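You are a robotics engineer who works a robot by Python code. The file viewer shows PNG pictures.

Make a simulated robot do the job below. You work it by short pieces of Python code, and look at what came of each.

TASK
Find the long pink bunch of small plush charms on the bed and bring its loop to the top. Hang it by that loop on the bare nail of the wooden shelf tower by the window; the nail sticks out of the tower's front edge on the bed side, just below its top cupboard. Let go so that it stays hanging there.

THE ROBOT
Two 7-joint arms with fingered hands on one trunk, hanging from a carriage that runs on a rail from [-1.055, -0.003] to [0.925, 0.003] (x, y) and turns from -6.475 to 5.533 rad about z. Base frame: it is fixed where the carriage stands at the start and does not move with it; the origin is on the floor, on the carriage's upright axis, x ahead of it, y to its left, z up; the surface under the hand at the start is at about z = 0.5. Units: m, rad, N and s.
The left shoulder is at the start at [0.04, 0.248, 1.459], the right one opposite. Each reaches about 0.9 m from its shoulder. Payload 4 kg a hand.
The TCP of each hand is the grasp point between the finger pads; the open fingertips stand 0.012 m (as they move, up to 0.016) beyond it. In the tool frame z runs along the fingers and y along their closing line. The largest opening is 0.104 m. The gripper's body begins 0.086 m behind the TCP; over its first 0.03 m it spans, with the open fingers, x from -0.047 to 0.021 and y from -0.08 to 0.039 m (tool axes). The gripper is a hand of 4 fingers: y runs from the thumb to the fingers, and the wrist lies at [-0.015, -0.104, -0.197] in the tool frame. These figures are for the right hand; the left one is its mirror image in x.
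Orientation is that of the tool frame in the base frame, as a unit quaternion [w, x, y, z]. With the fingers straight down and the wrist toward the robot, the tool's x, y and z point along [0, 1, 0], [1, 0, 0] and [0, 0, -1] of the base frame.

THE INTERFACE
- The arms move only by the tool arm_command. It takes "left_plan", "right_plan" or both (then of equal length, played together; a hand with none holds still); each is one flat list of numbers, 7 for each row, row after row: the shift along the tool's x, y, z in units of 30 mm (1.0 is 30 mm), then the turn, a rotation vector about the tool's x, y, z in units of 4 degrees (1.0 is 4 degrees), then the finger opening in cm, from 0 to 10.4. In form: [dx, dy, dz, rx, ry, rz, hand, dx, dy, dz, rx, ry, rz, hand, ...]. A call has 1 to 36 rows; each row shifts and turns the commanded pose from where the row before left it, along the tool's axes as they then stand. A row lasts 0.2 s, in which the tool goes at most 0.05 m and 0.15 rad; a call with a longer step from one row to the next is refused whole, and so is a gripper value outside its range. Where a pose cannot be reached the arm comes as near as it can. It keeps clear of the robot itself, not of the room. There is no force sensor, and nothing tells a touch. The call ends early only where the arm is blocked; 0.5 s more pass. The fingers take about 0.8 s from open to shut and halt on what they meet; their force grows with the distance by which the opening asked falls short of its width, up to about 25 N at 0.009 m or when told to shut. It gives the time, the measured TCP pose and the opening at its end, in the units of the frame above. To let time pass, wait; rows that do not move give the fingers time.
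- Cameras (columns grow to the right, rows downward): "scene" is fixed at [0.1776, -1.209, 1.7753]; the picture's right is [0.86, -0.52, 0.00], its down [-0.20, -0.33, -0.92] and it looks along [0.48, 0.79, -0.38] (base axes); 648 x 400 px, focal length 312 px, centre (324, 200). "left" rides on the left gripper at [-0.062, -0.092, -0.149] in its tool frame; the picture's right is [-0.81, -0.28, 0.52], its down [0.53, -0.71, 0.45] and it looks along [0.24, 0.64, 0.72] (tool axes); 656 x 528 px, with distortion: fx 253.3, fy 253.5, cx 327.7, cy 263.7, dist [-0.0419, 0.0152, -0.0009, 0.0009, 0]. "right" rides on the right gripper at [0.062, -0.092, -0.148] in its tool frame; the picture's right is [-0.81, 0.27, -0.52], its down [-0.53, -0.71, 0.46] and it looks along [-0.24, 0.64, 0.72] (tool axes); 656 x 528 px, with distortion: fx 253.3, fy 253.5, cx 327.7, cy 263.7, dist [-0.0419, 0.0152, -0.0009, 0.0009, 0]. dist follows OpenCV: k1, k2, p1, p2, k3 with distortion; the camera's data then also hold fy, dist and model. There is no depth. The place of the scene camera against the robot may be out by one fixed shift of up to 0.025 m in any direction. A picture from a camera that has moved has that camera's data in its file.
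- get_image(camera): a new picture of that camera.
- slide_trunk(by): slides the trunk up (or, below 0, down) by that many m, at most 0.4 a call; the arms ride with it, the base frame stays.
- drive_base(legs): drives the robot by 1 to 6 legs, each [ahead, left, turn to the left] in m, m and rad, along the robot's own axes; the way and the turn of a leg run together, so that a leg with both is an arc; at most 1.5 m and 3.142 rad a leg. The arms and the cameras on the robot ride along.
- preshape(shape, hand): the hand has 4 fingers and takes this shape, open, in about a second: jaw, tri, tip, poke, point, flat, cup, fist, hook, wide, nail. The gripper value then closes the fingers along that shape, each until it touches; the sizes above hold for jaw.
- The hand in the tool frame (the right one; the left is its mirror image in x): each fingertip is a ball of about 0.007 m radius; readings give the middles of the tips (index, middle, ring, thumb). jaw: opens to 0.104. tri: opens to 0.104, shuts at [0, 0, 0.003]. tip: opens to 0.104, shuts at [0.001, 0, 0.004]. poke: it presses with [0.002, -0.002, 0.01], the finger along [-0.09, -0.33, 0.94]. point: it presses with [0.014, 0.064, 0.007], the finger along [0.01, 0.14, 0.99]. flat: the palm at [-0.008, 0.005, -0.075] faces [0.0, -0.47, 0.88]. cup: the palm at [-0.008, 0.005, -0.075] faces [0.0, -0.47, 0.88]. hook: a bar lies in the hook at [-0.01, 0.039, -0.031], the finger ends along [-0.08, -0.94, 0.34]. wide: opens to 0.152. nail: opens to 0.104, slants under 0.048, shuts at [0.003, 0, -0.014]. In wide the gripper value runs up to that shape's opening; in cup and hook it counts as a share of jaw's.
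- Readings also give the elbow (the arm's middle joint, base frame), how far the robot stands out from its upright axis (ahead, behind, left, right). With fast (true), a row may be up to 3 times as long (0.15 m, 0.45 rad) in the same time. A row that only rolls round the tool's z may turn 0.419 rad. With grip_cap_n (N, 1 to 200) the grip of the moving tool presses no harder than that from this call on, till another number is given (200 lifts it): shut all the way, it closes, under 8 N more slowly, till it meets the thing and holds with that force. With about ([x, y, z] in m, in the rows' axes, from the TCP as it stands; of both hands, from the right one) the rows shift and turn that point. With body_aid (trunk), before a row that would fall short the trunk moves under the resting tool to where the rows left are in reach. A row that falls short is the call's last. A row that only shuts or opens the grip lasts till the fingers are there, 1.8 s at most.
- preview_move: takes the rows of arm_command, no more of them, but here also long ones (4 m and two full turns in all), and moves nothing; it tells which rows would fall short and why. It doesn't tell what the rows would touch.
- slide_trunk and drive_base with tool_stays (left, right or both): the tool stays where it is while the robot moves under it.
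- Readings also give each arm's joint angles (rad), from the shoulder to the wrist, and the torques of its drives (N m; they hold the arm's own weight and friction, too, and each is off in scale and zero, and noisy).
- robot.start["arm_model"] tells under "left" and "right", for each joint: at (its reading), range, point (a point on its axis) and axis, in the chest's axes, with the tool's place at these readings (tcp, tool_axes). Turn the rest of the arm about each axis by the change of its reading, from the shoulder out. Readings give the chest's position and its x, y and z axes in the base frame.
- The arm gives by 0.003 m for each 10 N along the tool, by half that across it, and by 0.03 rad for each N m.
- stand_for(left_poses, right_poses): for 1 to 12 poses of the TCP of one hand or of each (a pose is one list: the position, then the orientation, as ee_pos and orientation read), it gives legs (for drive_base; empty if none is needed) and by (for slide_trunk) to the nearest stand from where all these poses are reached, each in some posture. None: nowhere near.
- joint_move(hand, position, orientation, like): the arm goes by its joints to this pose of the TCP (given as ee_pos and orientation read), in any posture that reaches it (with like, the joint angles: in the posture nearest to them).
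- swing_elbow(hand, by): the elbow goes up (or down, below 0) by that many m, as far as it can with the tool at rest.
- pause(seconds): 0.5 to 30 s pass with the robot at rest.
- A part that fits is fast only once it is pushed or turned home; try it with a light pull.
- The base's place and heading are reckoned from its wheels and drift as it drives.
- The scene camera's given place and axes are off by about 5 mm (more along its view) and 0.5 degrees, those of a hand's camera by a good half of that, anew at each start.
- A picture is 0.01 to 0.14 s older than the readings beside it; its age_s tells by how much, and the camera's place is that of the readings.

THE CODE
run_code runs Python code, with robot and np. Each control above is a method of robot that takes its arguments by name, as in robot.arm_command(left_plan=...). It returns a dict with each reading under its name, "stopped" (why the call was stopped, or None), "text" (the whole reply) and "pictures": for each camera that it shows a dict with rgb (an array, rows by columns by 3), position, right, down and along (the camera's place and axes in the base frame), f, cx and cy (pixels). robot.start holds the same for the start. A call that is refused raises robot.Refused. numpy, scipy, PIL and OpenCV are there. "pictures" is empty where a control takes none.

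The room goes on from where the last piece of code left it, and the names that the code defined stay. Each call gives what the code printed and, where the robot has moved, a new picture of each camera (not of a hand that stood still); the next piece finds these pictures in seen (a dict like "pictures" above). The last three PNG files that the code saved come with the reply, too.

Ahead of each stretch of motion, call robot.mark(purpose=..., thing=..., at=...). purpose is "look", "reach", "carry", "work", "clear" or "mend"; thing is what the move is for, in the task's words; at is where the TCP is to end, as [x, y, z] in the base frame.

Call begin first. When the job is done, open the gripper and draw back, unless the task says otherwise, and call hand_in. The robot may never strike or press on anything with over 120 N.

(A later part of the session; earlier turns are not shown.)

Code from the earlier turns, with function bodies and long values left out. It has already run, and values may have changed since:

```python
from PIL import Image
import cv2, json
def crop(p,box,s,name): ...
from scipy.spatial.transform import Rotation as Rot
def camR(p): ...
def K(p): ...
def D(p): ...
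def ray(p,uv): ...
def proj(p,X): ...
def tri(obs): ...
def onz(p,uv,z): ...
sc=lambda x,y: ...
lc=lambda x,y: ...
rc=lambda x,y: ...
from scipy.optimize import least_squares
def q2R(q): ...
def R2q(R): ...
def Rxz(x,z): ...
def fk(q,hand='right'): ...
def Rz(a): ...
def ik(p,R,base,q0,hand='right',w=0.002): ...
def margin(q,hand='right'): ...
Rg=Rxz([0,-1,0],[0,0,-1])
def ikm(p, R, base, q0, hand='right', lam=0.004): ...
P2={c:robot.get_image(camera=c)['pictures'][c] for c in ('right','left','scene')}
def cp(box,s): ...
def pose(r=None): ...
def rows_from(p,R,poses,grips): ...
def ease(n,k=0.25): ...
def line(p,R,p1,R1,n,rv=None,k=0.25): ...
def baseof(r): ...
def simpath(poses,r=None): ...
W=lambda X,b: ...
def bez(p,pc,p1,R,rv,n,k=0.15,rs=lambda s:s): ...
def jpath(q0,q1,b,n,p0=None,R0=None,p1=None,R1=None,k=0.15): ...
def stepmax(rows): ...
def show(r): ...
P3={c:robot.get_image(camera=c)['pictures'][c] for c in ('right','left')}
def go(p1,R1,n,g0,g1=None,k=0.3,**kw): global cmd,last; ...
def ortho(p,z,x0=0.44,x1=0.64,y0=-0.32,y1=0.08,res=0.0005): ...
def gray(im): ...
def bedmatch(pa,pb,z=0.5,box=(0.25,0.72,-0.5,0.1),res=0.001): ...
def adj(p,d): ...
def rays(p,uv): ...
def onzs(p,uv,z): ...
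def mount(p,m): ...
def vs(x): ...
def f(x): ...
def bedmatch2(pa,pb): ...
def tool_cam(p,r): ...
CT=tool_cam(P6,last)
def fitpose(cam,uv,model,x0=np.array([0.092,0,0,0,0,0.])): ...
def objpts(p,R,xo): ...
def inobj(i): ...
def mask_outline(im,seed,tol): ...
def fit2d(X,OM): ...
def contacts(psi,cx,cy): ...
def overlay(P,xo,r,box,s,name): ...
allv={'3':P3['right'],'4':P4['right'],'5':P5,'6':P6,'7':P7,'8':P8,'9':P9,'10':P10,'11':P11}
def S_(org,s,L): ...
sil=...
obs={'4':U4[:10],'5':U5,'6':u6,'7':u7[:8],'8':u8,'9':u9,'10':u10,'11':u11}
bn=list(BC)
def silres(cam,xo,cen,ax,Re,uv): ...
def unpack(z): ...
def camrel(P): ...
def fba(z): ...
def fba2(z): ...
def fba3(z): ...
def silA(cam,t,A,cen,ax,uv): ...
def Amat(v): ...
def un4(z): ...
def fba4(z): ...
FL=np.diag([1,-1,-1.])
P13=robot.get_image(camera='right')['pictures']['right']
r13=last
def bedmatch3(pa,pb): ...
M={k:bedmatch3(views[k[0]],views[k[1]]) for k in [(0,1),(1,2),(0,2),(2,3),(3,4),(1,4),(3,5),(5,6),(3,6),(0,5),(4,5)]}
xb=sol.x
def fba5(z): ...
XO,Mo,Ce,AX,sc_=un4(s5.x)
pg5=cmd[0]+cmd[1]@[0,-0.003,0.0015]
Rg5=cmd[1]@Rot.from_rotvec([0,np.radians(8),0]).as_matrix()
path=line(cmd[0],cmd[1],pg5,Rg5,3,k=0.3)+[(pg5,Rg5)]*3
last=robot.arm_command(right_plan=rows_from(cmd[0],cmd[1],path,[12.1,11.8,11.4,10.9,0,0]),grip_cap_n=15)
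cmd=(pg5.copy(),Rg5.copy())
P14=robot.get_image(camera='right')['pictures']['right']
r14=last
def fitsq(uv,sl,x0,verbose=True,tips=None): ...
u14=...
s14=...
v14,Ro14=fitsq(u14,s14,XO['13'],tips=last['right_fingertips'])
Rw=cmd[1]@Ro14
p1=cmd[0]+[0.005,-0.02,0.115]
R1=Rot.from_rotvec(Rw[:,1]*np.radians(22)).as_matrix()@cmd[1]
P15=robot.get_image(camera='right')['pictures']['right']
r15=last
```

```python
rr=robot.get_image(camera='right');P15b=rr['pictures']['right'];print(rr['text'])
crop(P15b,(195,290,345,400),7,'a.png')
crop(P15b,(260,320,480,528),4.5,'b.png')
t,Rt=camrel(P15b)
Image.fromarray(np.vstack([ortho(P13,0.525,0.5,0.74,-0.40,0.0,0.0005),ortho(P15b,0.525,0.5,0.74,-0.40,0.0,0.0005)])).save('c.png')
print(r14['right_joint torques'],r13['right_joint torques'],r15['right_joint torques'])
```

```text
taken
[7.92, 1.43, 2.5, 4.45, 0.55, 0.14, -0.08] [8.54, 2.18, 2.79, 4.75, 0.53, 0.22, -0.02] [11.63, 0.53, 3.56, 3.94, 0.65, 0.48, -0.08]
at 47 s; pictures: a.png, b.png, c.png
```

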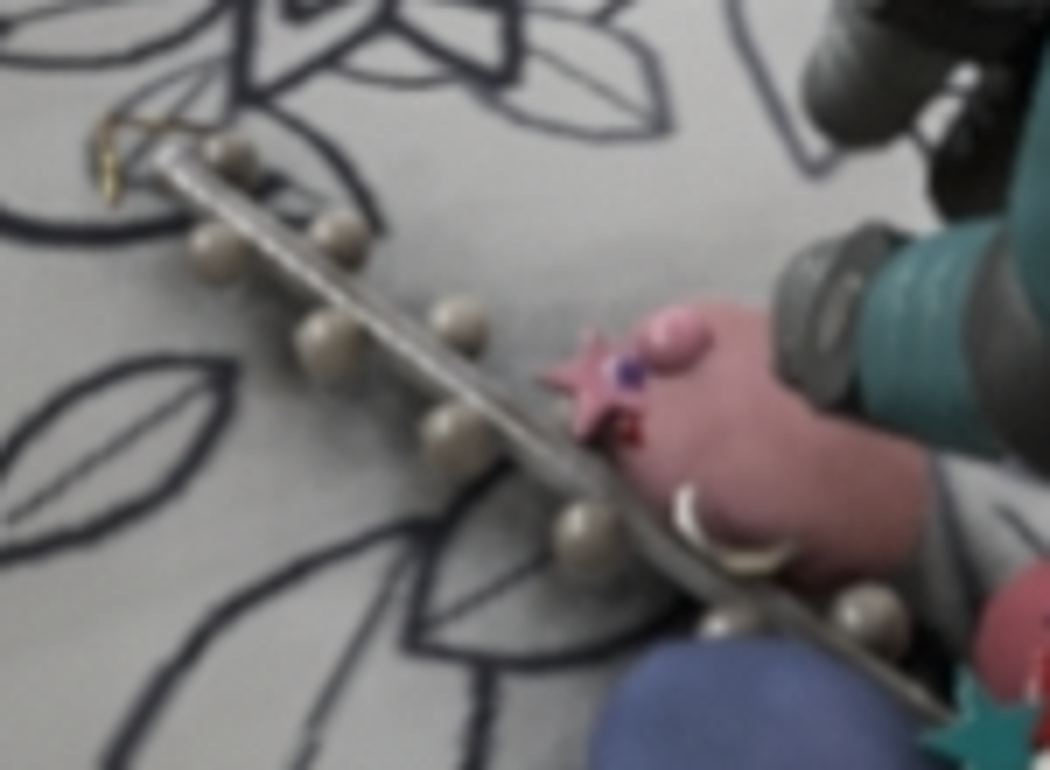

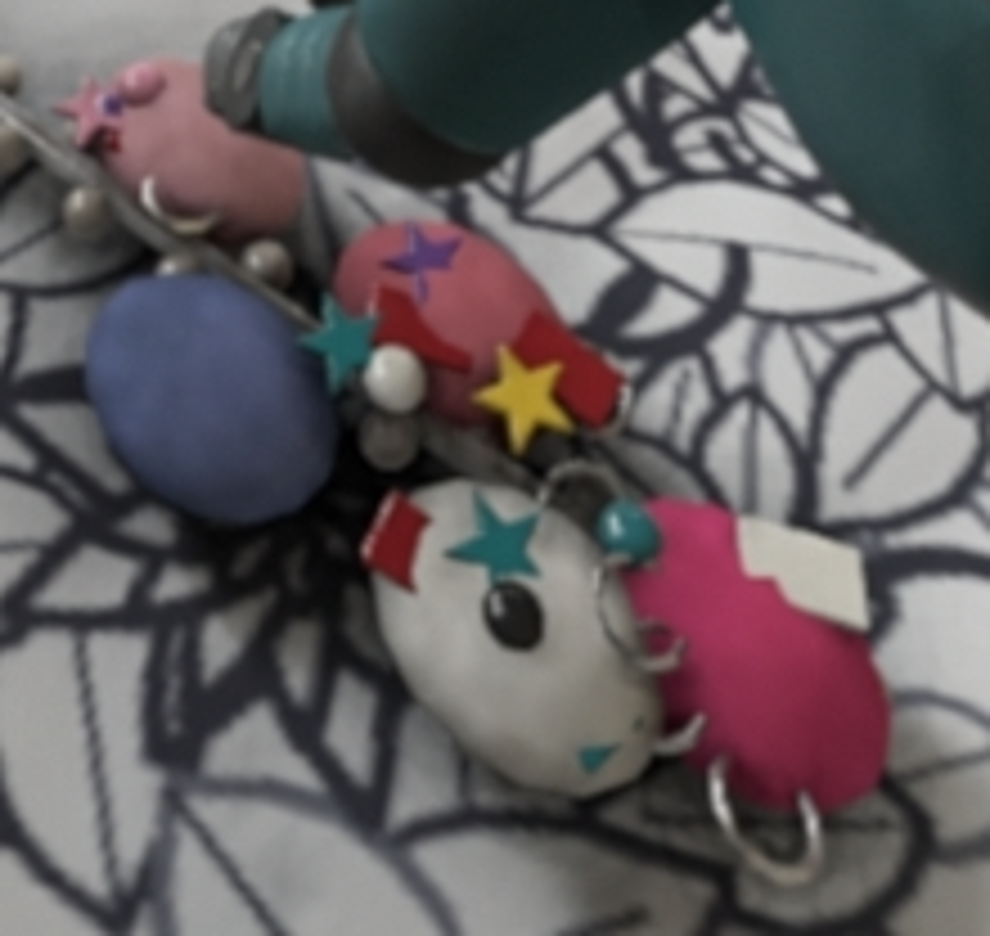

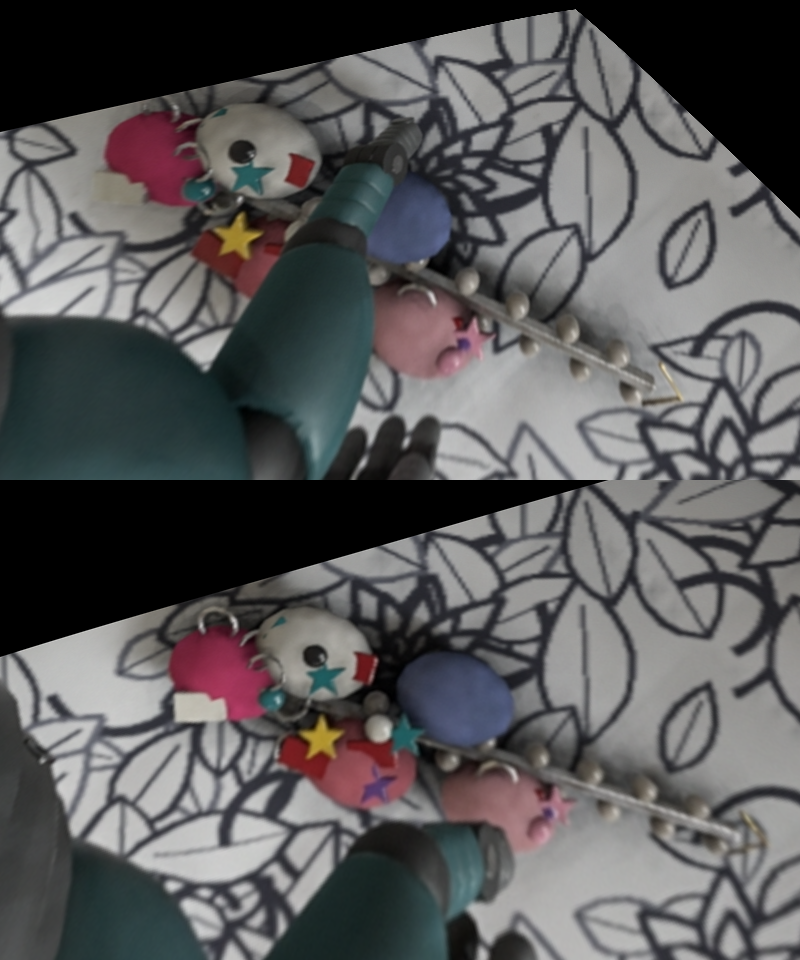

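```python
u15=S_((195,290),7,[(106,123),(110,203),(205,125),(170,158),(229,157),(220,252),(341,238),(330,344),(457,327),(456,437)])
s15={'pink':S_((260,320),4.5,[(195,62),(303,170),(300,215),(260,238)]),
'blue':S_((260,320),4.5,[(85,360),(100,305),(150,277),(215,275),(105,435),(170,497),(245,522),(305,500),(335,440)]),
'red':S_((260,320),4.5,[(335,275),(360,235),(410,220),(470,232),(525,275)]),
'white':S_((260,320),4.5,[(450,480),(385,640),(440,715),(520,778),(590,795),(645,770)]),
'mag':S_((260,320),4.5,[(680,497),(730,510),(880,670),(890,740),(865,790),(830,808)])}
v15,Ro15=fitsq(u15,s15,np.r_[0.15,0.03,0.16,(Rot.from_rotvec([0,-0.5,0.3])*Rot.from_rotvec([np.pi-0.01,0,0])).as_rotvec()])
t,Rt=camrel(P15b);print('apex',t+Rt@v15[:3],Rt@Ro15)
X15=onzs(P15b,u15,0.5245);print(X15)
MoF=Mo@FL;CeF=Ce@FL
v_,e=fit2d(X15[[0,4,5,6,7,8,9]],MoF[[0,4,5,6,7,8,9]]);print(v_,np.degrees(v_[2]),e)
RB=Rz(v_[2])@Rg;pB=np.r_[v_[:2],0.5245];print(pB+CeF@RB.T)
# where pillows and bolster lie
im=ortho(P2['left'],0.52,0.55,1.15,-0.6,0.2,0.001).copy()
for xx in np.arange(0.6,1.15,0.1): cv2.line(im,(0,int((1.15-xx)*1000)),(800,int((1.15-xx)*1000)),(255,0,0),1);cv2.putText(im,'%.1f'%xx,(2,int((1.15-xx)*1000)-2),0,0.5,(255,255,0),1)
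for yy in np.arange(-0.5,0.2,0.1): cv2.line(im,(int((0.2-yy)*1000),0),(int((0.2-yy)*1000),600),(255,0,0),1);cv2.putText(im,'%.1f'%yy,(int((0.2-yy)*1000)+2,14),0,0.5,(255,255,0),1)
Image.fromarray(im).save('a.png')
for n,a_,b_ in [('butterfly teal',(378,344),(545,308)),('butterfly yellow',(353,309),(471,333)),('pillow corner near',(365,386),(620,341)),('pillow corner left',(303,306),(443,417))]: print(n,tri([(P2['scene'],a_),(P2['left'],b_)]))
```

```text
rms 0.99 apex [0.0761 0.0319 0.1823] rot [  6.6004 -29.6774  21.2016] scale [1.0046 0.9179 0.    ]
[-0.1 -1.1  0.7 -0.2  1.7  0.  -0.1  0.2  0.   0.7 -0.6  0.3 -0.2  0.5 -0.2 -0.4 -0.   0.1 -0.1 -0.2]
apex [ 0.5587 -0.3826  0.5264] [[-0.3128 -0.9492  0.0317]
 [-0.9497  0.3131  0.003 ]
 [-0.0126 -0.0292 -0.9995]]
[[ 0.5588 -0.3826  0.5245]
 [ 0.5738 -0.3715  0.5245]
 [ 0.5527 -0.3663  0.5245]
 [ 0.5615 -0.3677  0.5245]
 [ 0.5575 -0.3584  0.5245]
 [ 0.5759 -0.3487  0.5245]
 [ 0.566  -0.3313  0.5245]
 [ 0.5854 -0.3224  0.5245]
 [ 0.5751 -0.3046  0.5245]
 [ 0.5935 -0.2955  0.5245]]
[ 0.5576 -0.3837 -0.3079] -17.640734290820017 0.0012128698279194605
[[ 0.5757 -0.2501  0.5235]
 [ 0.6289 -0.2275  0.5221]
 [ 0.5978 -0.1795  0.5236]
 [ 0.6504 -0.1568  0.5215]
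 [ 0.6401 -0.1155  0.5213]]
butterfly teal (array([ 0.9322, -0.4228,  0.6156]), [array([-1.6,  0.5]), array([-0.6, -2.4])])
butterfly yellow (array([ 0.9608, -0.1904,  0.6279]), [array([-1.2,  0.3]), array([-0.4, -1.9])])
pillow corner near (array([ 0.7822, -0.5213,  0.5571]), [array([-2.1,  0.5]), array([-1.1, -3.2])])
pillow corner left (array([0.7801, 0.0363, 0.5605]), [array([-1.8,  0. ]), array([-0.2, -3.4])])
at 47 s; pictures: a.png
```

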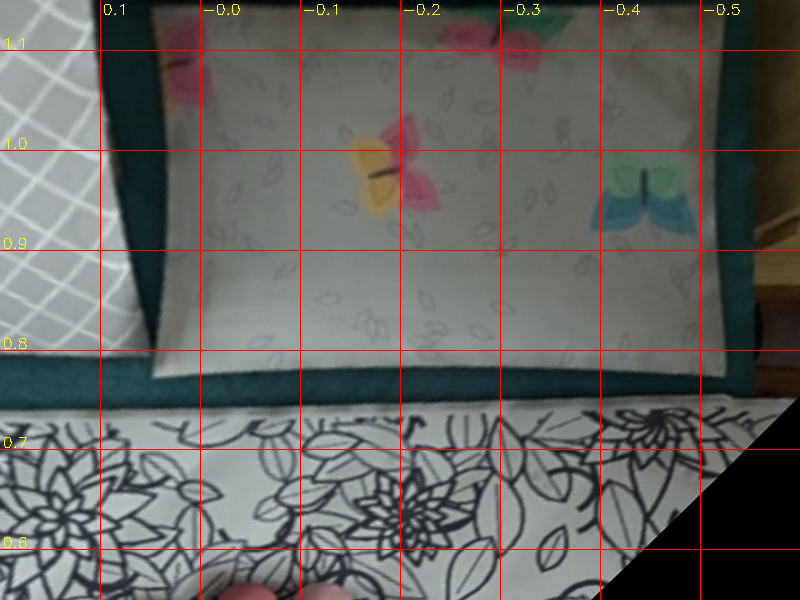

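```python
def Rhead(phi,th):
    h=np.array([np.cos(phi),np.sin(phi),0]);Z=np.array([0,0,1.])
    return Rxz(np.cos(th)*h+np.sin(th)*Z,-np.cos(th)*Z+np.sin(th)*h)
phi0=np.arctan2(RB[1,0],RB[0,0])
Rto=Rot.from_rotvec([0,np.radians(8),0]).as_matrix()   # tool in the bunch's frame
pto=np.array([-0.051,0.001,-0.001])
def standup(T0,phi0,phi1,th1,Dg,n,Rto,pto,pw=1.0,clear=0.003,k=0.25,th0=0.):
    ss=np.linspace(0,1,201);ph=phi0+(phi1-phi0)*(1-(1-ss)**1.3);th=th0+(th1-th0)*ss**pw
    T=np.array(T0[:2])+np.cumsum(np.c_[np.cos(ph),np.sin(ph)],0)*Dg/201;out=[]
    for s in ease(n,k):
        i=int(round(s*200));Rb=Rhead(ph[i],th[i])
        zm=0.5213-0.0123+np.hypot(0.030*np.sin(th[i]),0.0123*np.cos(th[i]))+clear*min(1,s*4)
        ap_=np.r_[T[i],zm]-Rb@CeF[4]
        out.append((ap_+Rb@pto,Rb@Rto))
    return out
T0=pB+RB@CeF[4]
pg6=pB+RB@pto;Rg6=RB@Rto
b=baseof(last);qs,e=ik(pg6,Rg6,b,np.array(last['right_joint angles']));print(pg6,qs,e)
def track(path,q,b):
    Q=[];E=0
    for pp,RR in path:
        q,e=ikm(pp,RR,b,q,lam=0.0006);Q.append(q);E=max(E,e)
    return np.array(Q),E
for phi1 in (-45,-15,15):
  for Dg in (0.04,0.15,0.25):
    for pw in (1.0,1.6):
        path=standup(T0,phi0,np.radians(phi1),np.radians(80),Dg,12,Rto,pto,pw,k=0.01)
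        Q,E=track(path,qs,b);print(phi1,Dg,pw,round(E,4),'margin',round(min(margin(q) for q in Q),2),'j6max',Q[:,5].max().round(2),Q[-1].round(2),path[-1][0].round(2),'xmax',round(max(p_[0][0] for p_ in path),2))
```

```text
[ 0.5721 -0.3348  0.5255] [ 0.48    0.9283 -1.4128  1.5037 -1.7509  1.319   0.8964] 2.3171436725486272e-05
-45 0.04 1.0 0.0264 margin 0.0 j6max 2.01 [ 1.4  -0.24 -2.57  1.59 -1.45  2.01  1.8 ] [ 0.68 -0.18  0.77] xmax 0.71
-45 0.04 1.6 0.0264 margin 0.0 j6max 2.01 [ 1.4  -0.24 -2.57  1.59 -1.45  2.01  1.8 ] [ 0.68 -0.18  0.77] xmax 0.73
-45 0.15 1.0 0.0294 margin 0.0 j6max 2.01 [ 1.41  0.06 -2.57  1.7  -1.71  2.01  1.74] [ 0.71 -0.27  0.77] xmax 0.72
-45 0.15 1.6 0.0294 margin 0.0 j6max 2.01 [ 1.41  0.06 -2.57  1.7  -1.71  2.01  1.74] [ 0.71 -0.27  0.77] xmax 0.74
-45 0.25 1.0 0.0289 margin 0.0 j6max 2.01 [ 1.41  0.33 -2.57  1.7  -2.    2.01  1.59] [ 0.74 -0.37  0.77] xmax 0.74
-45 0.25 1.6 0.0289 margin 0.0 j6max 2.01 [ 1.41  0.33 -2.57  1.7  -2.    2.01  1.59] [ 0.74 -0.37  0.77] xmax 0.76
-15 0.04 1.0 0.0496 margin 0.0 j6max 2.01 [ 1.46 -0.25 -2.57  1.84 -1.83  2.01  1.71] [ 0.7  -0.15  0.77] xmax 0.76
-15 0.04 1.6 0.0496 margin 0.0 j6max 2.01 [ 1.46 -0.25 -2.57  1.84 -1.83  2.01  1.71] [ 0.7  -0.15  0.77] xmax 0.78
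-15 0.15 1.0 0.0512 margin 0.0 j6max 2.01 [ 1.44  0.09 -2.57  1.85 -2.2   2.01  1.52] [ 0.75 -0.23  0.77] xmax 0.78
-15 0.15 1.6 0.0512 margin 0.0 j6max 2.01 [ 1.44  0.09 -2.57  1.85 -2.2   2.01  1.52] [ 0.75 -0.23  0.77] xmax 0.81
-15 0.25 1.0 0.0314 margin 0.0 j6max 2.01 [ 1.38  0.38 -2.57  1.79 -2.64  2.01  1.31] [ 0.8  -0.3   0.77] xmax 0.81
-15 0.25 1.6 0.0314 margin 0.0 j6max 2.01 [ 1.38  0.38 -2.57  1.79 -2.64  2.01  1.31] [ 0.8  -0.3   0.77] xmax 0.83
15 0.04 1.0 0.0794 margin 0.0 j6max 2.01 [ 1.49 -0.14 -2.57  2.06 -2.35  2.01  1.45] [ 0.7  -0.12  0.77] xmax 0.79
15 0.04 1.6 0.0794 margin 0.0 j6max 2.01 [ 1.49 -0.14 -2.57  2.06 -2.35  2.01  1.45] [ 0.7  -0.12  0.77] xmax 0.82
15 0.15 1.0 0.0547 margin 0.0 j6max 2.01 [ 1.38  0.22 -2.57  1.96 -2.86  2.01  1.17] [ 0.77 -0.18  0.77] xmax 0.82
15 0.15 1.6 0.0547 margin 0.0 j6max 2.01 [ 1.38  0.22 -2.57  1.96 -2.86  2.01  1.17] [ 0.77 -0.18  0.77] xmax 0.85
15 0.25 1.0 0.049 margin 0.0 j6max 2.01 [ 1.38  0.26 -2.57  1.81 -2.86  2.01  1.16] [ 0.83 -0.23  0.77] xmax 0.85
15 0.25 1.6 0.049 margin 0.0 j6max 2.01 [ 1.38  0.26 -2.57  1.81 -2.86  2.01  1.16] [ 0.83 -0.23  0.77] xmax 0.88
at 47 s; pictures: none, as the robot has not moved
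```

```python
import time
res=[]
for bx,bh,bz in [(0.347,0,0.92),(0.2,0,0.92),(0.1,0,0.92),(0.2,0,1.0),(0.1,0,1.0),(0.15,0.5,0.92),(0.25,-0.5,0.92)]:
  bb_=(bx,bh,bz);qs,e0=ikm(pg6,Rg6,bb_,np.array(last['right_joint angles']))
  for phi1,Dg in [(-45,0.12),(-10,0.12),(25,0.06)]:
        path=standup(T0,phi0,np.radians(phi1),np.radians(78),Dg,8,Rto,pto,1.3,k=0.01)
        Q,E=track(path,qs,bb_);el=[W(fk(q)[2][3],bb_)[0] for q in Q]
        print(bb_,phi1,Dg,round(max(E,e0),4),'margin',round(min(margin(q) for q in Q),2),'j6',Q[:,5].max().round(2),Q[-1].round(2),path[-1][0].round(2),'el z',np.min(el,0)[2].round(2))
```

```text
(0.347, 0, 0.92) -45 0.12 0.0 margin 0.03 j6 1.97 [ 2.16 -0.09 -2.51  2.2  -1.25  1.97  1.63] [ 0.71 -0.25  0.77] el z 0.88
(0.347, 0, 0.92) -10 0.12 0.0 margin 0.05 j6 1.92 [ 2.22 -0.18 -2.52  2.41 -1.76  1.92  1.58] [ 0.75 -0.2   0.77] el z 0.88
(0.347, 0, 0.92) 25 0.06 0.0239 margin 0.0 j6 2.01 [ 2.19 -0.4  -2.52  2.51 -2.11  2.01  1.67] [ 0.72 -0.12  0.77] el z 0.89
(0.2, 0, 0.92) -45 0.12 0.0066 margin 0.0 j6 2.01 [ 2.07 -0.   -2.57  1.78 -1.57  2.01  1.21] [ 0.71 -0.25  0.77] el z 0.89
(0.2, 0, 0.92) -10 0.12 0.0 margin 0.05 j6 1.96 [ 2.05  0.15 -2.51  2.04 -2.23  1.96  1.08] [ 0.75 -0.2   0.77] el z 0.89
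(0.2, 0, 0.92) 25 0.06 0.0 margin 0.0 j6 1.82 [ 2.09  0.23 -2.57  2.31 -2.83  1.82  0.99] [ 0.72 -0.12  0.77] el z 0.89
(0.1, 0, 0.92) -45 0.12 0.0014 margin 0.0 j6 2.01 [ 1.91 -0.02 -2.57  1.37 -1.78  2.01  0.91] [ 0.71 -0.25  0.77] el z 0.88
(0.1, 0, 0.92) -10 0.12 0.0 margin 0.11 j6 1.89 [ 1.91  0.21 -2.42  1.7  -2.44  1.85  0.8 ] [ 0.75 -0.2   0.77] el z 0.88
(0.1, 0, 0.92) 25 0.06 0.0011 margin 0.0 j6 1.88 [ 2.06  0.25 -2.57  2.02 -2.86  1.56  0.9 ] [ 0.72 -0.12  0.77] el z 0.86
(0.2, 0, 1.0) -45 0.12 0.0109 margin 0.0 j6 2.01 [ 1.84  0.   -2.57  1.66 -1.66  2.01  1.28] [ 0.71 -0.25  0.77] el z 0.93
(0.2, 0, 1.0) -10 0.12 0.0 margin 0.01 j6 2.0 [ 1.82  0.12 -2.54  1.9  -2.34  2.    1.14] [ 0.75 -0.2   0.77] el z 0.93
(0.2, 0, 1.0) 25 0.06 0.0126 margin 0.0 j6 1.9 [ 1.84  0.18 -2.57  2.16 -2.86  1.9   1.02] [ 0.72 -0.12  0.77] el z 0.93
(0.1, 0, 1.0) -45 0.12 0.0 margin 0.0 j6 2.01 [ 1.69 -0.03 -2.56  1.21 -1.86  2.01  0.96] [ 0.71 -0.25  0.77] el z 0.91
(0.1, 0, 1.0) -10 0.12 0.0023 margin 0.13 j6 1.85 [ 1.71  0.17 -2.44  1.57 -2.52  1.85  0.86] [ 0.75 -0.2   0.77] el z 0.89
(0.1, 0, 1.0) 25 0.06 0.0144 margin 0.0 j6 1.77 [ 1.85  0.18 -2.57  1.88 -2.86  1.62  0.94] [ 0.72 -0.12  0.77] el z 0.89
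(0.15, 0.5, 0.92) -45 0.12 0.0122 margin 0.0 j6 2.01 [-0.9   2.57  0.24  2.08 -1.6   2.01  1.39] [ 0.71 -0.25  0.77] el z 0.98
(0.15, 0.5, 0.92) -10 0.12 0.0 margin 0.01 j6 1.98 [-0.88  2.56  0.19  2.29 -2.19  1.98  1.28] [ 0.75 -0.2   0.77] el z 0.98
(0.15, 0.5, 0.92) 25 0.06 0.0455 margin 0.0 j6 2.01 [ 2.1   1.05 -2.57  2.51 -2.86  2.01  0.66] [ 0.72 -0.12  0.77] el z 0.88
(0.25, -0.5, 0.92) -45 0.12 0.0088 margin 0.0 j6 2.01 [ 2.   -0.4  -2.35  1.54 -1.78  2.01  1.  ] [ 0.71 -0.25  0.77] el z 0.89
(0.25, -0.5, 0.92) -10 0.12 0.0 margin 0.11 j6 1.9 [ 1.98 -0.25 -2.29  1.81 -2.38  1.85  0.89] [ 0.75 -0.2   0.77] el z 0.89
(0.25, -0.5, 0.92) 25 0.06 0.0 margin 0.0 j6 1.88 [ 2.1  -0.19 -2.37  2.12 -2.86  1.61  0.97] [ 0.72 -0.12  0.77] el z 0.88
at 47 s; pictures: none, as the robot has not moved
```

```python
BC={n:list(CeF[i]) for i,n in enumerate(bn)}
for ps in (10,15,20,25,30):
    for cx in (-0.184,-0.188,-0.192):
        Rt_=Rot.from_rotvec([0,0,np.radians(ps)]).as_matrix()@Rot.from_rotvec([0,np.radians(8),0]).as_matrix()
        vv=Rt_.T@(np.array([-0.010,0,0])-[cx,0.0015,0])
        print(ps,cx,[(a_[:2],b_,float(c_),d_) for a_,b_,c_,d_ in contacts(np.radians(ps),cx,0.0015)],'hole px',proj(CT,vv).round(0))
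```

```text
10 -0.184 [('th', 'blue', 0.0515, -15), ('in', 'red', 0.046, -37), ('mi', 'red', 0.0535, -13), ('ri', 'red', 0.0545, 7)] hole px [ 44. 223.]
10 -0.188 [('th', 'blue', 0.051, -20), ('in', 'red', 0.0475, -31), ('mi', 'red', 0.0535, -8), ('ri', 'red', 0.053, 14)] hole px [ 36. 221.]
10 -0.192 [('th', 'blue', 0.05, -26), ('in', 'red', 0.049, -25), ('mi', 'red', 0.0535, -3), ('ri', 'red', 0.051, 20)] hole px [ 27. 218.]
15 -0.184 [('th', 'blue', 0.0525, -14), ('in', 'red', 0.048, -36), ('mi', 'red', 0.0555, -12), ('ri', 'red', 0.056, 10)] hole px [ 22. 243.]
15 -0.188 [('th', 'blue', 0.0525, -19), ('in', 'red', 0.0495, -29), ('mi', 'red', 0.055, -9), ('ri', 'red', 0.0545, 16)] hole px [ 12. 241.]
15 -0.192 [('th', 'blue', 0.052, -25), ('in', 'red', 0.0505, -23), ('mi', 'red', 0.0545, -2), ('ri', 'red', 0.052, 21)] hole px [  2. 239.]
20 -0.184 [('th', 'blue', 0.054, -14), ('in', 'red', 0.0505, -33), ('mi', 'red', 0.0575, -11), ('ri', 'red', 0.0575, 11)] hole px [  0. 267.]
20 -0.188 [('th', 'blue', 0.054, -18), ('in', 'red', 0.0515, -29), ('mi', 'red', 0.057, -7), ('ri', 'red', 0.0555, 17)] hole px [-11. 266.]
20 -0.192 [('th', 'blue', 0.054, -23), ('in', 'red', 0.052, -22), ('mi', 'red', 0.0555, -1), ('ri', 'red', 0.0525, 25)] hole px [-24. 264.]
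25 -0.184 [('th', 'blue', 0.055, -14), ('in', 'red', 0.053, -32), ('mi', 'red', 0.0595, -9), ('ri', 'red', 0.059, 16)] hole px [-21. 295.]
25 -0.188 [('th', 'blue', 0.0555, -17), ('in', 'red', 0.0535, -28), ('mi', 'red', 0.0585, -6), ('ri', 'red', 0.056, 22)] hole px [-36. 295.]
25 -0.192 [('th', 'blue', 0.056, -22), ('in', 'red', 0.0535, -23), ('mi', 'red', 0.057, -1), ('ri', 'red', 0.0525, 30)] hole px [-51. 294.]
30 -0.184 [('th', 'blue', 0.056, -12), ('in', 'red', 0.0555, -30), ('mi', 'red', 0.0615, -8), ('ri', 'red', 0.0595, 21)] hole px [-43. 328.]
30 -0.188 [('th', 'blue', 0.057, -16), ('in', 'red', 0.055, -25), ('mi', 'red', 0.0595, -4), ('ri', 'red', 0.056, 28)] hole px [-60. 329.]
30 -0.192 [('th', 'blue', 0.058, -20), ('in', 'red', 0.0545, -22), ('mi', 'red', 0.0575, 1), ('ri', 'red', 0.052, 38)] hole px [-79. 330.]
at 47 s; pictures: none, as the robot has not moved
```

```python
psi=np.radians(10)
Rto=Rot.from_rotvec([0,0,psi]).as_matrix()@Rot.from_rotvec([0,np.radians(8),0]).as_matrix()
pg7=pB+RB@[-0.187,0.001,0];pg7[2]=0.5285;Rg7=RB@Rto;print(pg7)
robot.mark(purpose="mend",thing="pink bunch of plush charms",at=[float(v) for v in pg7])
cmd=pose()   # the last row was deflected a little at the wrist's limit
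print(cmd[0],p1,np.degrees(Rot.from_matrix(R1.T@cmd[1]).as_rotvec()))
cmd=(p1.copy(),R1.copy())
rv=Rot.from_matrix(cmd[1].T@Rg7).as_rotvec()
path=bez(cmd[0],[pg7[0],pg7[1],0.62],pg7,cmd[1],rv,11,k=0.25,rs=lambda s:min(1,s*1.15))
rows=rows_from(cmd[0],cmd[1],path,[8,11,13.5,13.5,13.5,13.5,13.5,13.2,12.8,12.4,12.0]);print(stepmax(rows))
last=robot.arm_command(right_plan=rows);cmd=(pg7.copy(),Rg7.copy());show(last)
print(np.degrees(Rot.from_matrix(Rg7.T@pose()[1]).as_rotvec()))
P16=robot.get_image(camera='right')['pictures']['right'];r16=last
crop(P16,(0,170,250,310),4,'a.png')
crop(P16,(200,220,450,420),4,'b.png')
```

```text
[ 0.6134 -0.2052  0.5285]
[ 0.6107 -0.2273  0.6443] [ 0.6102 -0.2283  0.6445] [-0.0412  0.0703 -0.2814]
(np.float64(0.017735881770420223), np.float64(0.0814066043326916))
stopped None p [0.6135, -0.2048, 0.53] q [-0.058, -0.515, 0.854, -0.036] w 0.1234
j [0.588, 0.682, -1.468, 1.417, -1.677, 1.292, 1.182] el [0.5408, -0.4292, 0.9368] chest [0.3477, 0.0006, 1.1595] [0.3452, 0.002, 0.003]
tips [[0.0062, 0.064, -0.0012], [-0.0109, 0.0674, -0.0017], [-0.0271, 0.0682, -0.004], [-0.0001, -0.0634, -0.0007]]
[ 0.076  -0.1688  0.1809]
at 50 s; pictures: scene, right, a.png, b.png
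```

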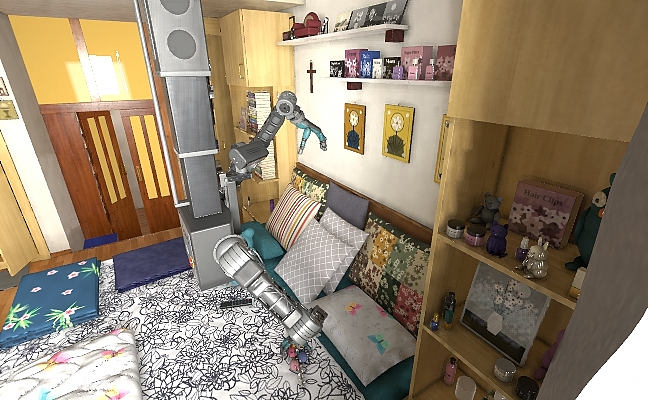

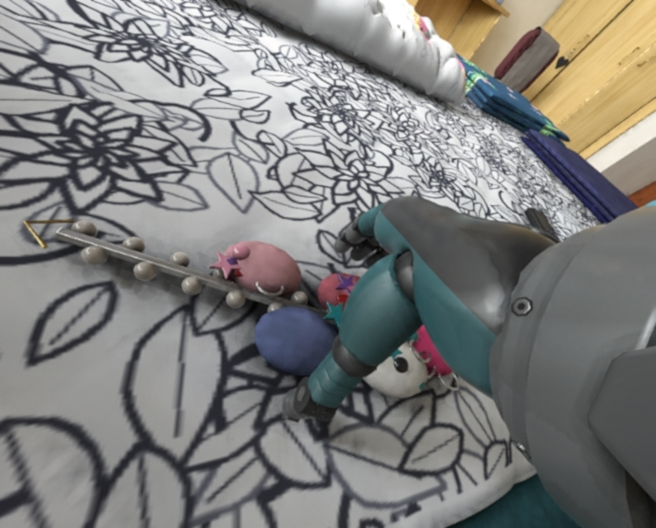

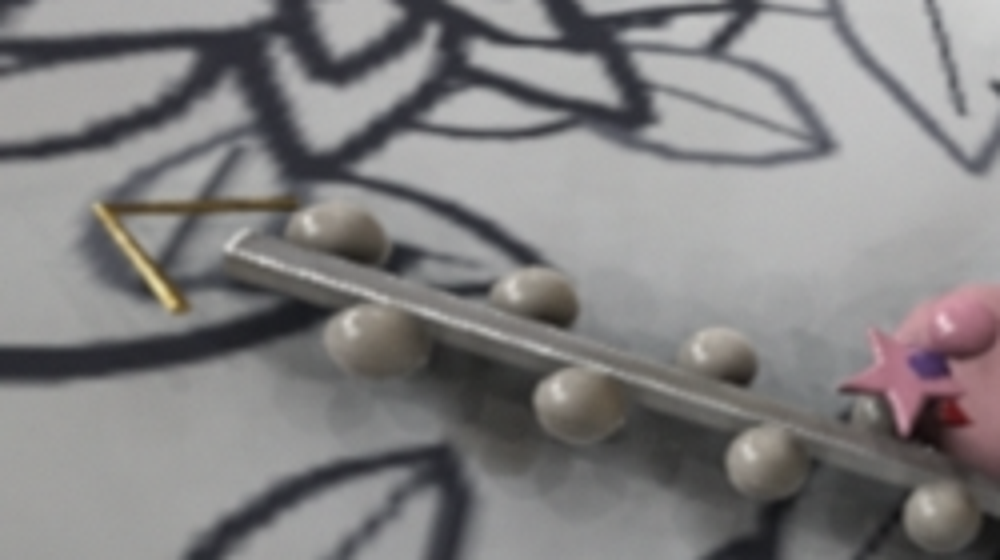

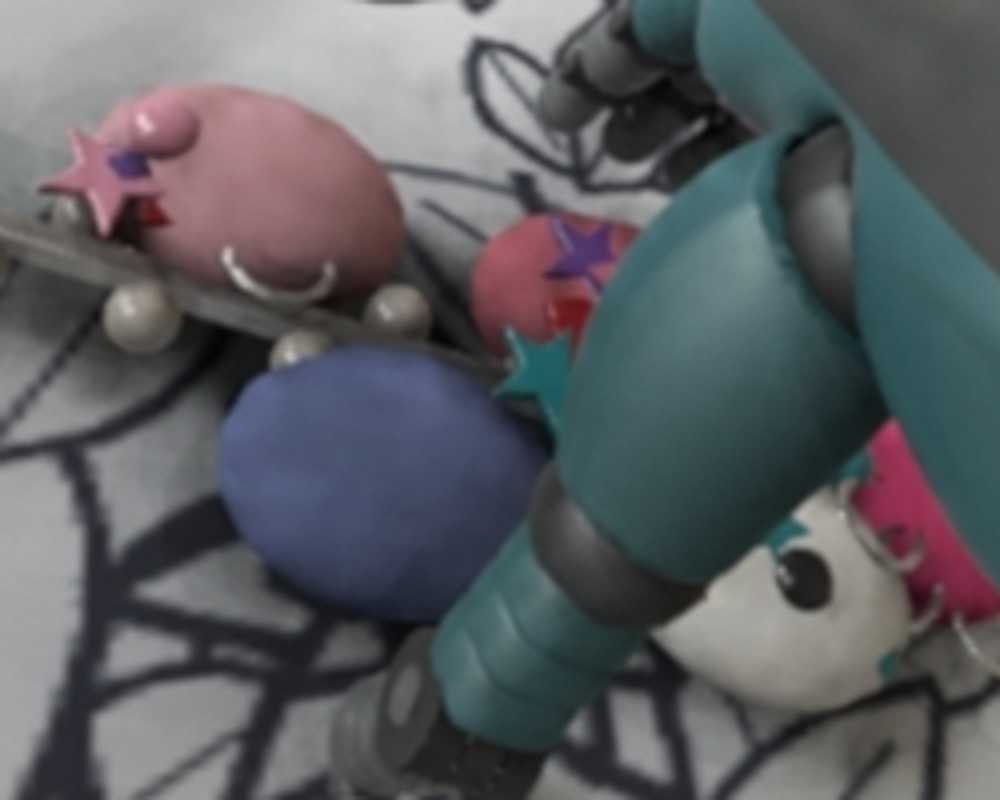

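```python
allv['16']=P16;allv['15']=P15b;obs['15']=u15;sil['15']=s15
obs['16']=S_((0,170),4,[(97,208),(181,309),(298,203),(236,253),(338,235),(378,340),(536,298),(580,404),(718,357),(766,464)])
sil['16']={'pink':S_((200,220),4,[(120,107),(190,85),(260,93),(330,125),(385,175),(405,225),(392,268),(360,295)]),
'blue':S_((200,220),4,[(218,450),(232,405),(275,368),(360,346),(430,355),(235,515),(275,570),(335,608),(400,622)]),
'red':S_((200,220),4,[(470,285),(485,245),(520,218),(560,212),(485,335)]),
'white':S_((200,220),4,[(655,635),(715,680),(790,710),(850,702),(900,660)])}
XO['15']=v15[:6];XO['16']=np.r_[0.183,-0.03,0.03,(Rot.from_matrix(Rto.T)*Rot.from_rotvec([np.pi-0.01,0,0])).as_rotvec()]
vk=['4','5','8','9','12','13','15','16'];views=[P3['right']]+[allv[k] for k in vk]
for k in [(0,7),(5,7),(7,8),(5,8),(6,8),(4,8),(1,7)]: M[k]=bedmatch3(views[k[0]],views[k[1]])
sol=least_squares(f,np.r_[xb,np.zeros(12)],loss='cauchy',x_scale=0.001,max_nfev=30)
xb=sol.x;print('bed',xb[0],'mount',xb[1:7]);print(xb[7:].reshape(-1,6),np.median(np.abs(f(xb))))
VB=dict(zip(vk,vs(xb)[1:]));kf=vk
def fba6(z):
    XO,Mo,Ce,ax,sc_=un4(z);res=[fba5(z)]
    ka,kb='15','16';(t8,R8),(t9,R9)=camrel(VB[ka]),camrel(VB[kb])
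    for pt in ([0,0,0],[-0.2,0,0],[-0.1,0.05,0]):
        res.append((t8+R8@(XO[ka][:3]+Rot.from_rotvec(XO[ka][3:]).apply(pt))-t9-R9@(XO[kb][:3]+Rot.from_rotvec(XO[kb][3:]).apply(pt)))/0.0003)
    return np.concatenate(res)
z6=np.r_[np.concatenate([XO[k] for k in kf]),Mo.ravel(),Ce.ravel(),[0.03,0.022,0.012],np.zeros(5)]
s6=least_squares(fba6,z6,loss='soft_l1',x_scale='jac',max_nfev=60);print(np.sqrt(np.mean(s6.fun**2)))
XO,Mo,Ce,AX,sc_=un4(s6.x);print(Mo*1000,Ce*1000,AX[0]*1000)
for k in kf:
    t,Rt=camrel(VB[k]);Ro=Rt@Rot.from_rotvec(XO[k][3:]).as_matrix();o=t+Rt@XO[k][:3]
    print(k,o,'tilt',np.degrees(Ro[2,:2]).round(1),'charm z',(o+Ce@Ro.T)[:,2],'tcp',t)
Ro16=Rot.from_rotvec(XO['16'][3:]).as_matrix()@FL
print('tcp in bunch',-XO['16'][:3]@Ro16,'rot',np.degrees(Rot.from_matrix(Ro16.T).as_rotvec()))
tp=np.array([[0.006,0.048,0.0043],[-0.011,0.048,0.0039],[-0.0275,0.048,0.0004],[0.001,-0.046,0.0038]])
print('tips when closed',(tp-XO['16'][:3])@Ro16*1000,'charms',Ce@FL*1000)
print('grip3 recheck');fitsq(u14,s14,XO['13'],tips=r14['right_fingertips']);
```

```text
bed 0.5108697719948545 mount [ 0.0008  0.0021 -0.0022  0.0008 -0.0046  0.0033]
[[ 0.0008 -0.0013  0.0003 -0.0017  0.0024 -0.0001]
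 [-0.0005  0.0003  0.0007  0.0006 -0.0001 -0.0017]
 [ 0.001   0.001  -0.0007 -0.0001  0.0001 -0.0024]
 [-0.0001 -0.0016 -0.0001 -0.0005 -0.0003  0.0015]
 [ 0.0002 -0.0003 -0.0007 -0.003  -0.0038  0.001 ]
 [-0.0003 -0.0004  0.0003  0.0004 -0.0004 -0.0001]
 [-0.0001  0.0004  0.0004 -0.0015 -0.0002  0.002 ]
 [-0.0003  0.0004 -0.0004 -0.0008  0.0005 -0.0026]
 [-0.      0.0001 -0.      0.0017 -0.0005  0.0006]] 0.4307161580154073
0.933221296266641
[[ -0.      -0.0001  -0.    ]
 [-17.2359  10.978   -0.2699]
 [-17.3299 -10.9096   0.4822]
 [-17.6588   0.5164   0.8605]
 [-24.988   -7.1717  -0.0482]
 [-39.0064   7.0508  -0.5722]
 [-52.8647  -7.5012  -0.1848]
 [-67.2828   7.6171   0.5539]
 [-81.0001  -7.2751   0.2338]
 [-95.0625   7.2805   0.0176]] [[-133.0278  -22.9818   -1.2779]
 [-170.8303   21.2166   -1.4406]
 [-207.6758  -22.8419   -0.5032]
 [-245.2009   20.4238   -2.1057]
 [-281.6389   -1.639    -2.1703]] [29.8871 21.6501 12.1734]
4 [ 0.5464 -0.2775  0.5292] tilt [0.7 0.3] charm z [0.5288 0.5288 0.5272 0.5286 0.5281] tcp [ 0.5357 -0.1874  0.5744]
5 [ 0.5579 -0.3015  0.528 ] tilt [-0.2  2.1] charm z [0.5289 0.5308 0.5284 0.5317 0.5311] tcp [ 0.5458 -0.2109  0.5258]
8 [ 0.5359 -0.3032  0.5292] tilt [0.7 0.6] charm z [0.5286 0.5287 0.5269 0.5285 0.5279] tcp [ 0.5588 -0.216   0.5262]
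9 [ 0.536  -0.3032  0.5292] tilt [0.8 0.7] charm z [0.5284 0.5286 0.5266 0.5283 0.5275] tcp [ 0.5616 -0.1556  0.5267]
12 [ 0.5425 -0.3409  0.5259] tilt [-0.3 -0.5] charm z [0.5255 0.5252 0.5267 0.5249 0.5252] tcp [ 0.5789 -0.2137  0.5323]
13 [ 0.5426 -0.3408  0.5259] tilt [-0.3 -0.5] charm z [0.5255 0.5252 0.5267 0.5249 0.5252] tcp [ 0.6048 -0.2082  0.5314]
15 [ 0.5606 -0.3826  0.5261] tilt [-0.1  0.7] charm z [0.5248 0.5252 0.5257 0.5247 0.5244] tcp [ 0.6121 -0.2281  0.644 ]
16 [ 0.5607 -0.3826  0.5261] tilt [-0.1  0.7] charm z [0.5248 0.5252 0.5257 0.5247 0.5244] tcp [ 0.615  -0.2062  0.5288]
tcp in bunch [-0.1846  0.0028 -0.0024] rot [-1.2358  8.4737  9.6662]
tips when closed [[-186.198    51.2728    0.4948]
 [-202.8299   48.4425    2.623 ]
 [-219.4233   45.5902    1.6115]
 [-175.2712  -42.2188    1.5853]] charms [[-133.0278   22.9818    1.2779]
 [-170.8303  -21.2166    1.4406]
 [-207.6758   22.8419    0.5032]
 [-245.2009  -20.4238    2.1057]
 [-281.6389    1.639     2.1703]]
grip3 recheck
rms 0.74 apex [0.1288 0.0661 0.0246] rot [-3.4989 -9.0868 26.0157] scale [0.9631 1.0691 0.    ]
[-0.3 -0.3  0.5 -0.7  0.6  0.3  0.1 -0.  -0.2  0.4  0.   0.8  0.  -0.4 -0.  -0.1 -0.3  0.1 -0.2 -0.1]
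tips [[-117.0, 44.0, -0.0], [-135.0, 47.0, 3.0], [-149.0, 53.0, 2.0], [-167.0, -47.0, -2.0]]
at 50 s; pictures: none, as the robot has not moved
```

```python
pg8=cmd[0]+RB@[-0.0027,-0.0012,0.0028];Rg8=cmd[1]@Rot.from_rotvec([np.radians(-0.4),0,0]).as_matrix()
robot.mark(purpose="reach",thing="pink bunch of plush charms",at=[float(v) for v in pg8])
path=[(pg8,Rg8)]*5
last=robot.arm_command(right_plan=rows_from(cmd[0],cmd[1],path,[11.5,11.0,10.3,0,0]),grip_cap_n=22);cmd=(pg8.copy(),Rg8.copy());show(last)
P17=robot.get_image(camera='right')['pictures']['right'];r17=last
crop(P17,(0,170,250,310),4,'a.png')
crop(P17,(200,220,450,420),4,'b.png')
```

```text
stopped None p [0.6161, -0.2034, 0.526] q [-0.062, -0.515, 0.854, -0.032] w 0.079
j [0.59, 0.665, -1.466, 1.389, -1.669, 1.297, 1.168] el [0.5445, -0.4229, 0.9313] chest [0.3478, 0.0006, 1.1595] [0.3452, 0.002, 0.003]
tips [[0.0067, 0.0406, 0.0039], [-0.0116, 0.0484, 0.0037], [-0.0272, 0.0518, 0.0], [0.0011, -0.0458, 0.0036]]
at 52 s; pictures: scene, right, a.png, b.png
```

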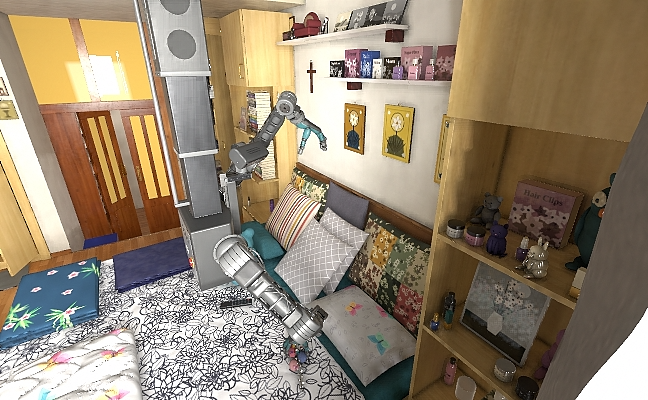

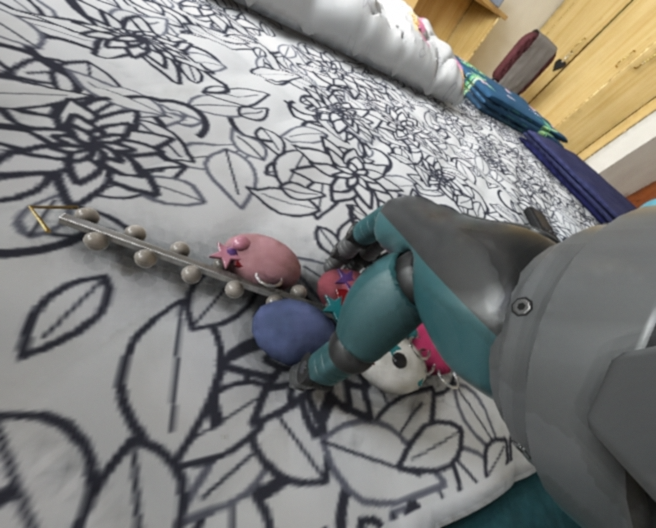

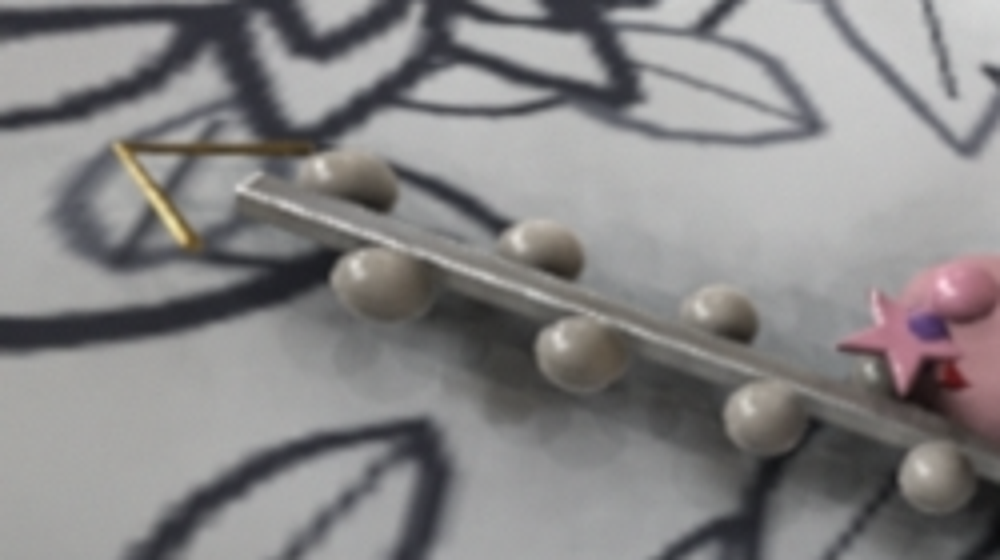

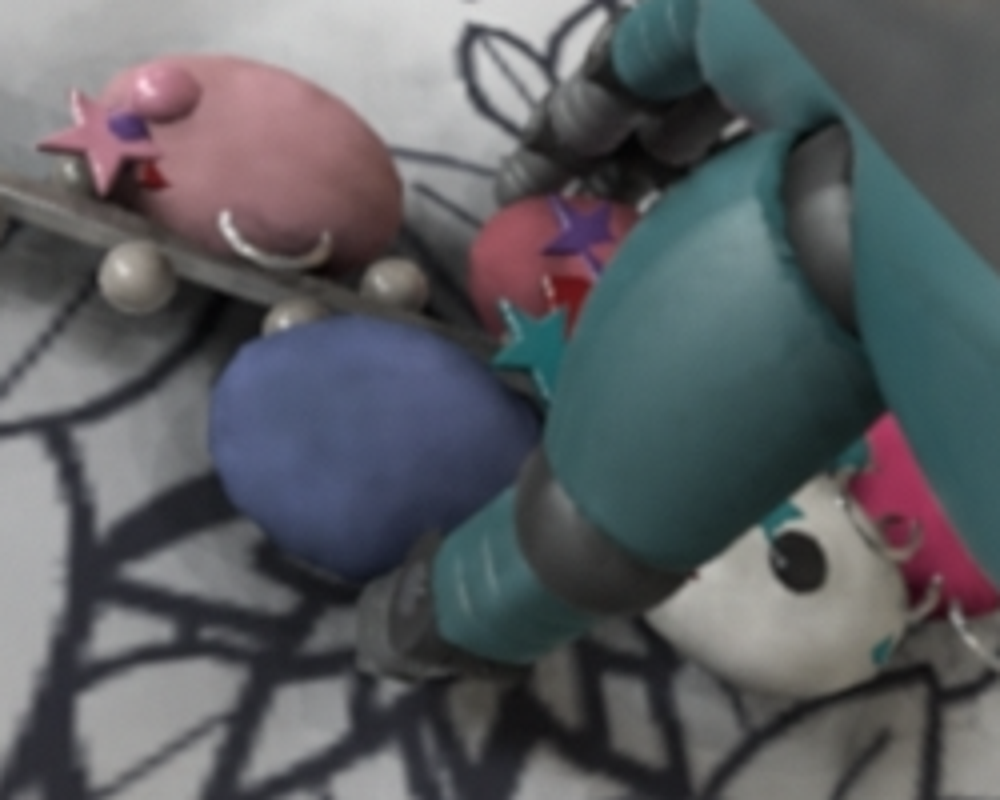

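```python
u17=S_((0,170),4,[(118,147),(196,246),(311,148),(250,196),(348,184),(383,285),(541,252),(582,353),(720,317),(765,417)])
s17={'pink':S_((200,220),4,[(125,72),(195,55),(265,65),(335,100),(385,150),(403,200),(390,245),(355,272)]),
'blue':S_((200,220),4,[(208,425),(220,375),(255,340),(345,317),(420,328),(222,480),(262,535),(315,570),(360,582)]),
'red':S_((200,220),4,[(468,265),(482,228),(515,203),(550,194),(485,320)]),
'white':S_((200,220),4,[(650,620),(710,665),(790,695),(850,686),(895,648)])}
v17,Ro17=fitsq(u17,s17,XO['16'],tips=last['right_fingertips'])
```

```text
rms 0.66 apex [ 0.1834 -0.026   0.0266] rot [ 1.3216 -8.4691 -7.906 ] scale [0.9847 1.1479 0.    ]
[ 0.1 -0.3 -0.4 -0.2  0.  -0.3  0.2 -0.1  0.3  0.2  0.3  0.2  0.1  0.3 -0.6  0.1 -0.1  0.2 -0.2  0.2]
tips [[-186.0, 41.0, 3.0], [-205.0, 47.0, 5.0], [-221.0, 48.0, 4.0], [-179.0, -45.0, 5.0]]
at 52 s; pictures: none, as the robot has not moved
```

```python
robot.mark(purpose="carry",thing="pink bunch of plush charms",at=[0.83,-0.62,1.46])
go(cmd[0]+[0.0,-0.005,0.075],cmd[1],7,0.0,k=0.45)
P18=robot.get_image(camera='right')['pictures']['right'];r18=last
crop(P18,(0,170,250,310),4,'a.png')
```

```text
stopped None p [0.6144, -0.2086, 0.6015] q [-0.062, -0.515, 0.854, -0.032] w 0.0549
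j [0.646, 0.813, -1.433, 1.663, -1.642, 1.381, 1.297] el [0.5375, -0.4609, 0.9651] chest [0.3476, 0.0007, 1.1595] [0.3452, 0.002, 0.003]
tips [[0.0052, 0.0296, 0.0031], [-0.0113, 0.0394, 0.0042], [-0.0263, 0.0426, 0.0015], [0.0, -0.0361, 0.0033]]
at 54 s; pictures: scene, right, a.png
```

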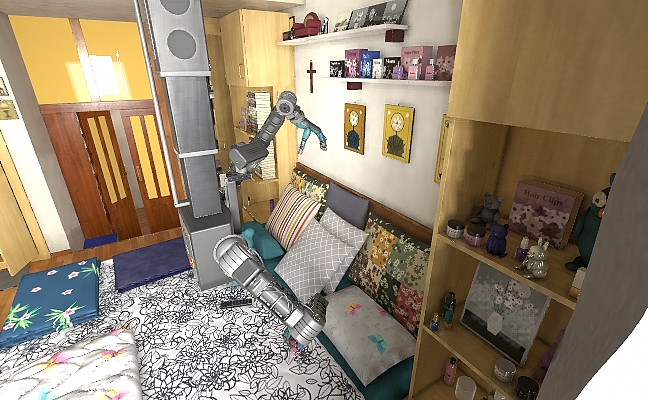

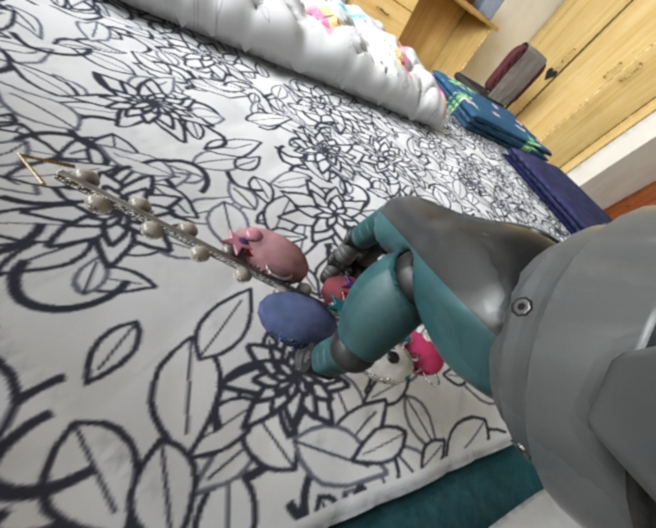

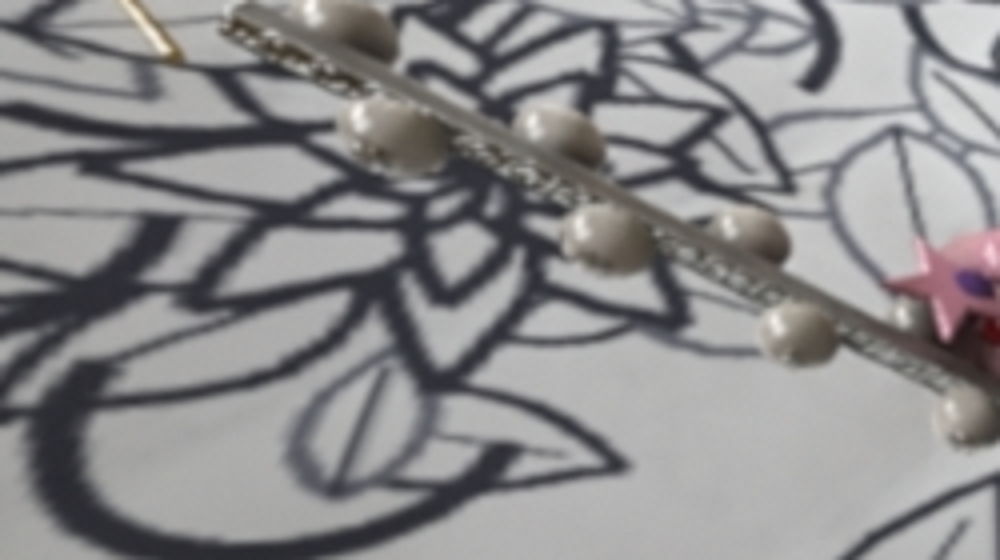

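```python
P18b=robot.get_image(camera='right')['pictures']['right']
print(np.abs(P18b['rgb'].astype(float)-P18['rgb']).mean())
crop(P18b,(0,140,250,300),4,'a.png')
crop(P18b,(200,210,450,410),4,'b.png')
PS=robot.get_image(camera='scene')['pictures']['scene'];crop(PS,(260,290,340,380),10,'c.png')
```

```text
1.2682474516506528
at 54 s; pictures: a.png, b.png, c.png
```

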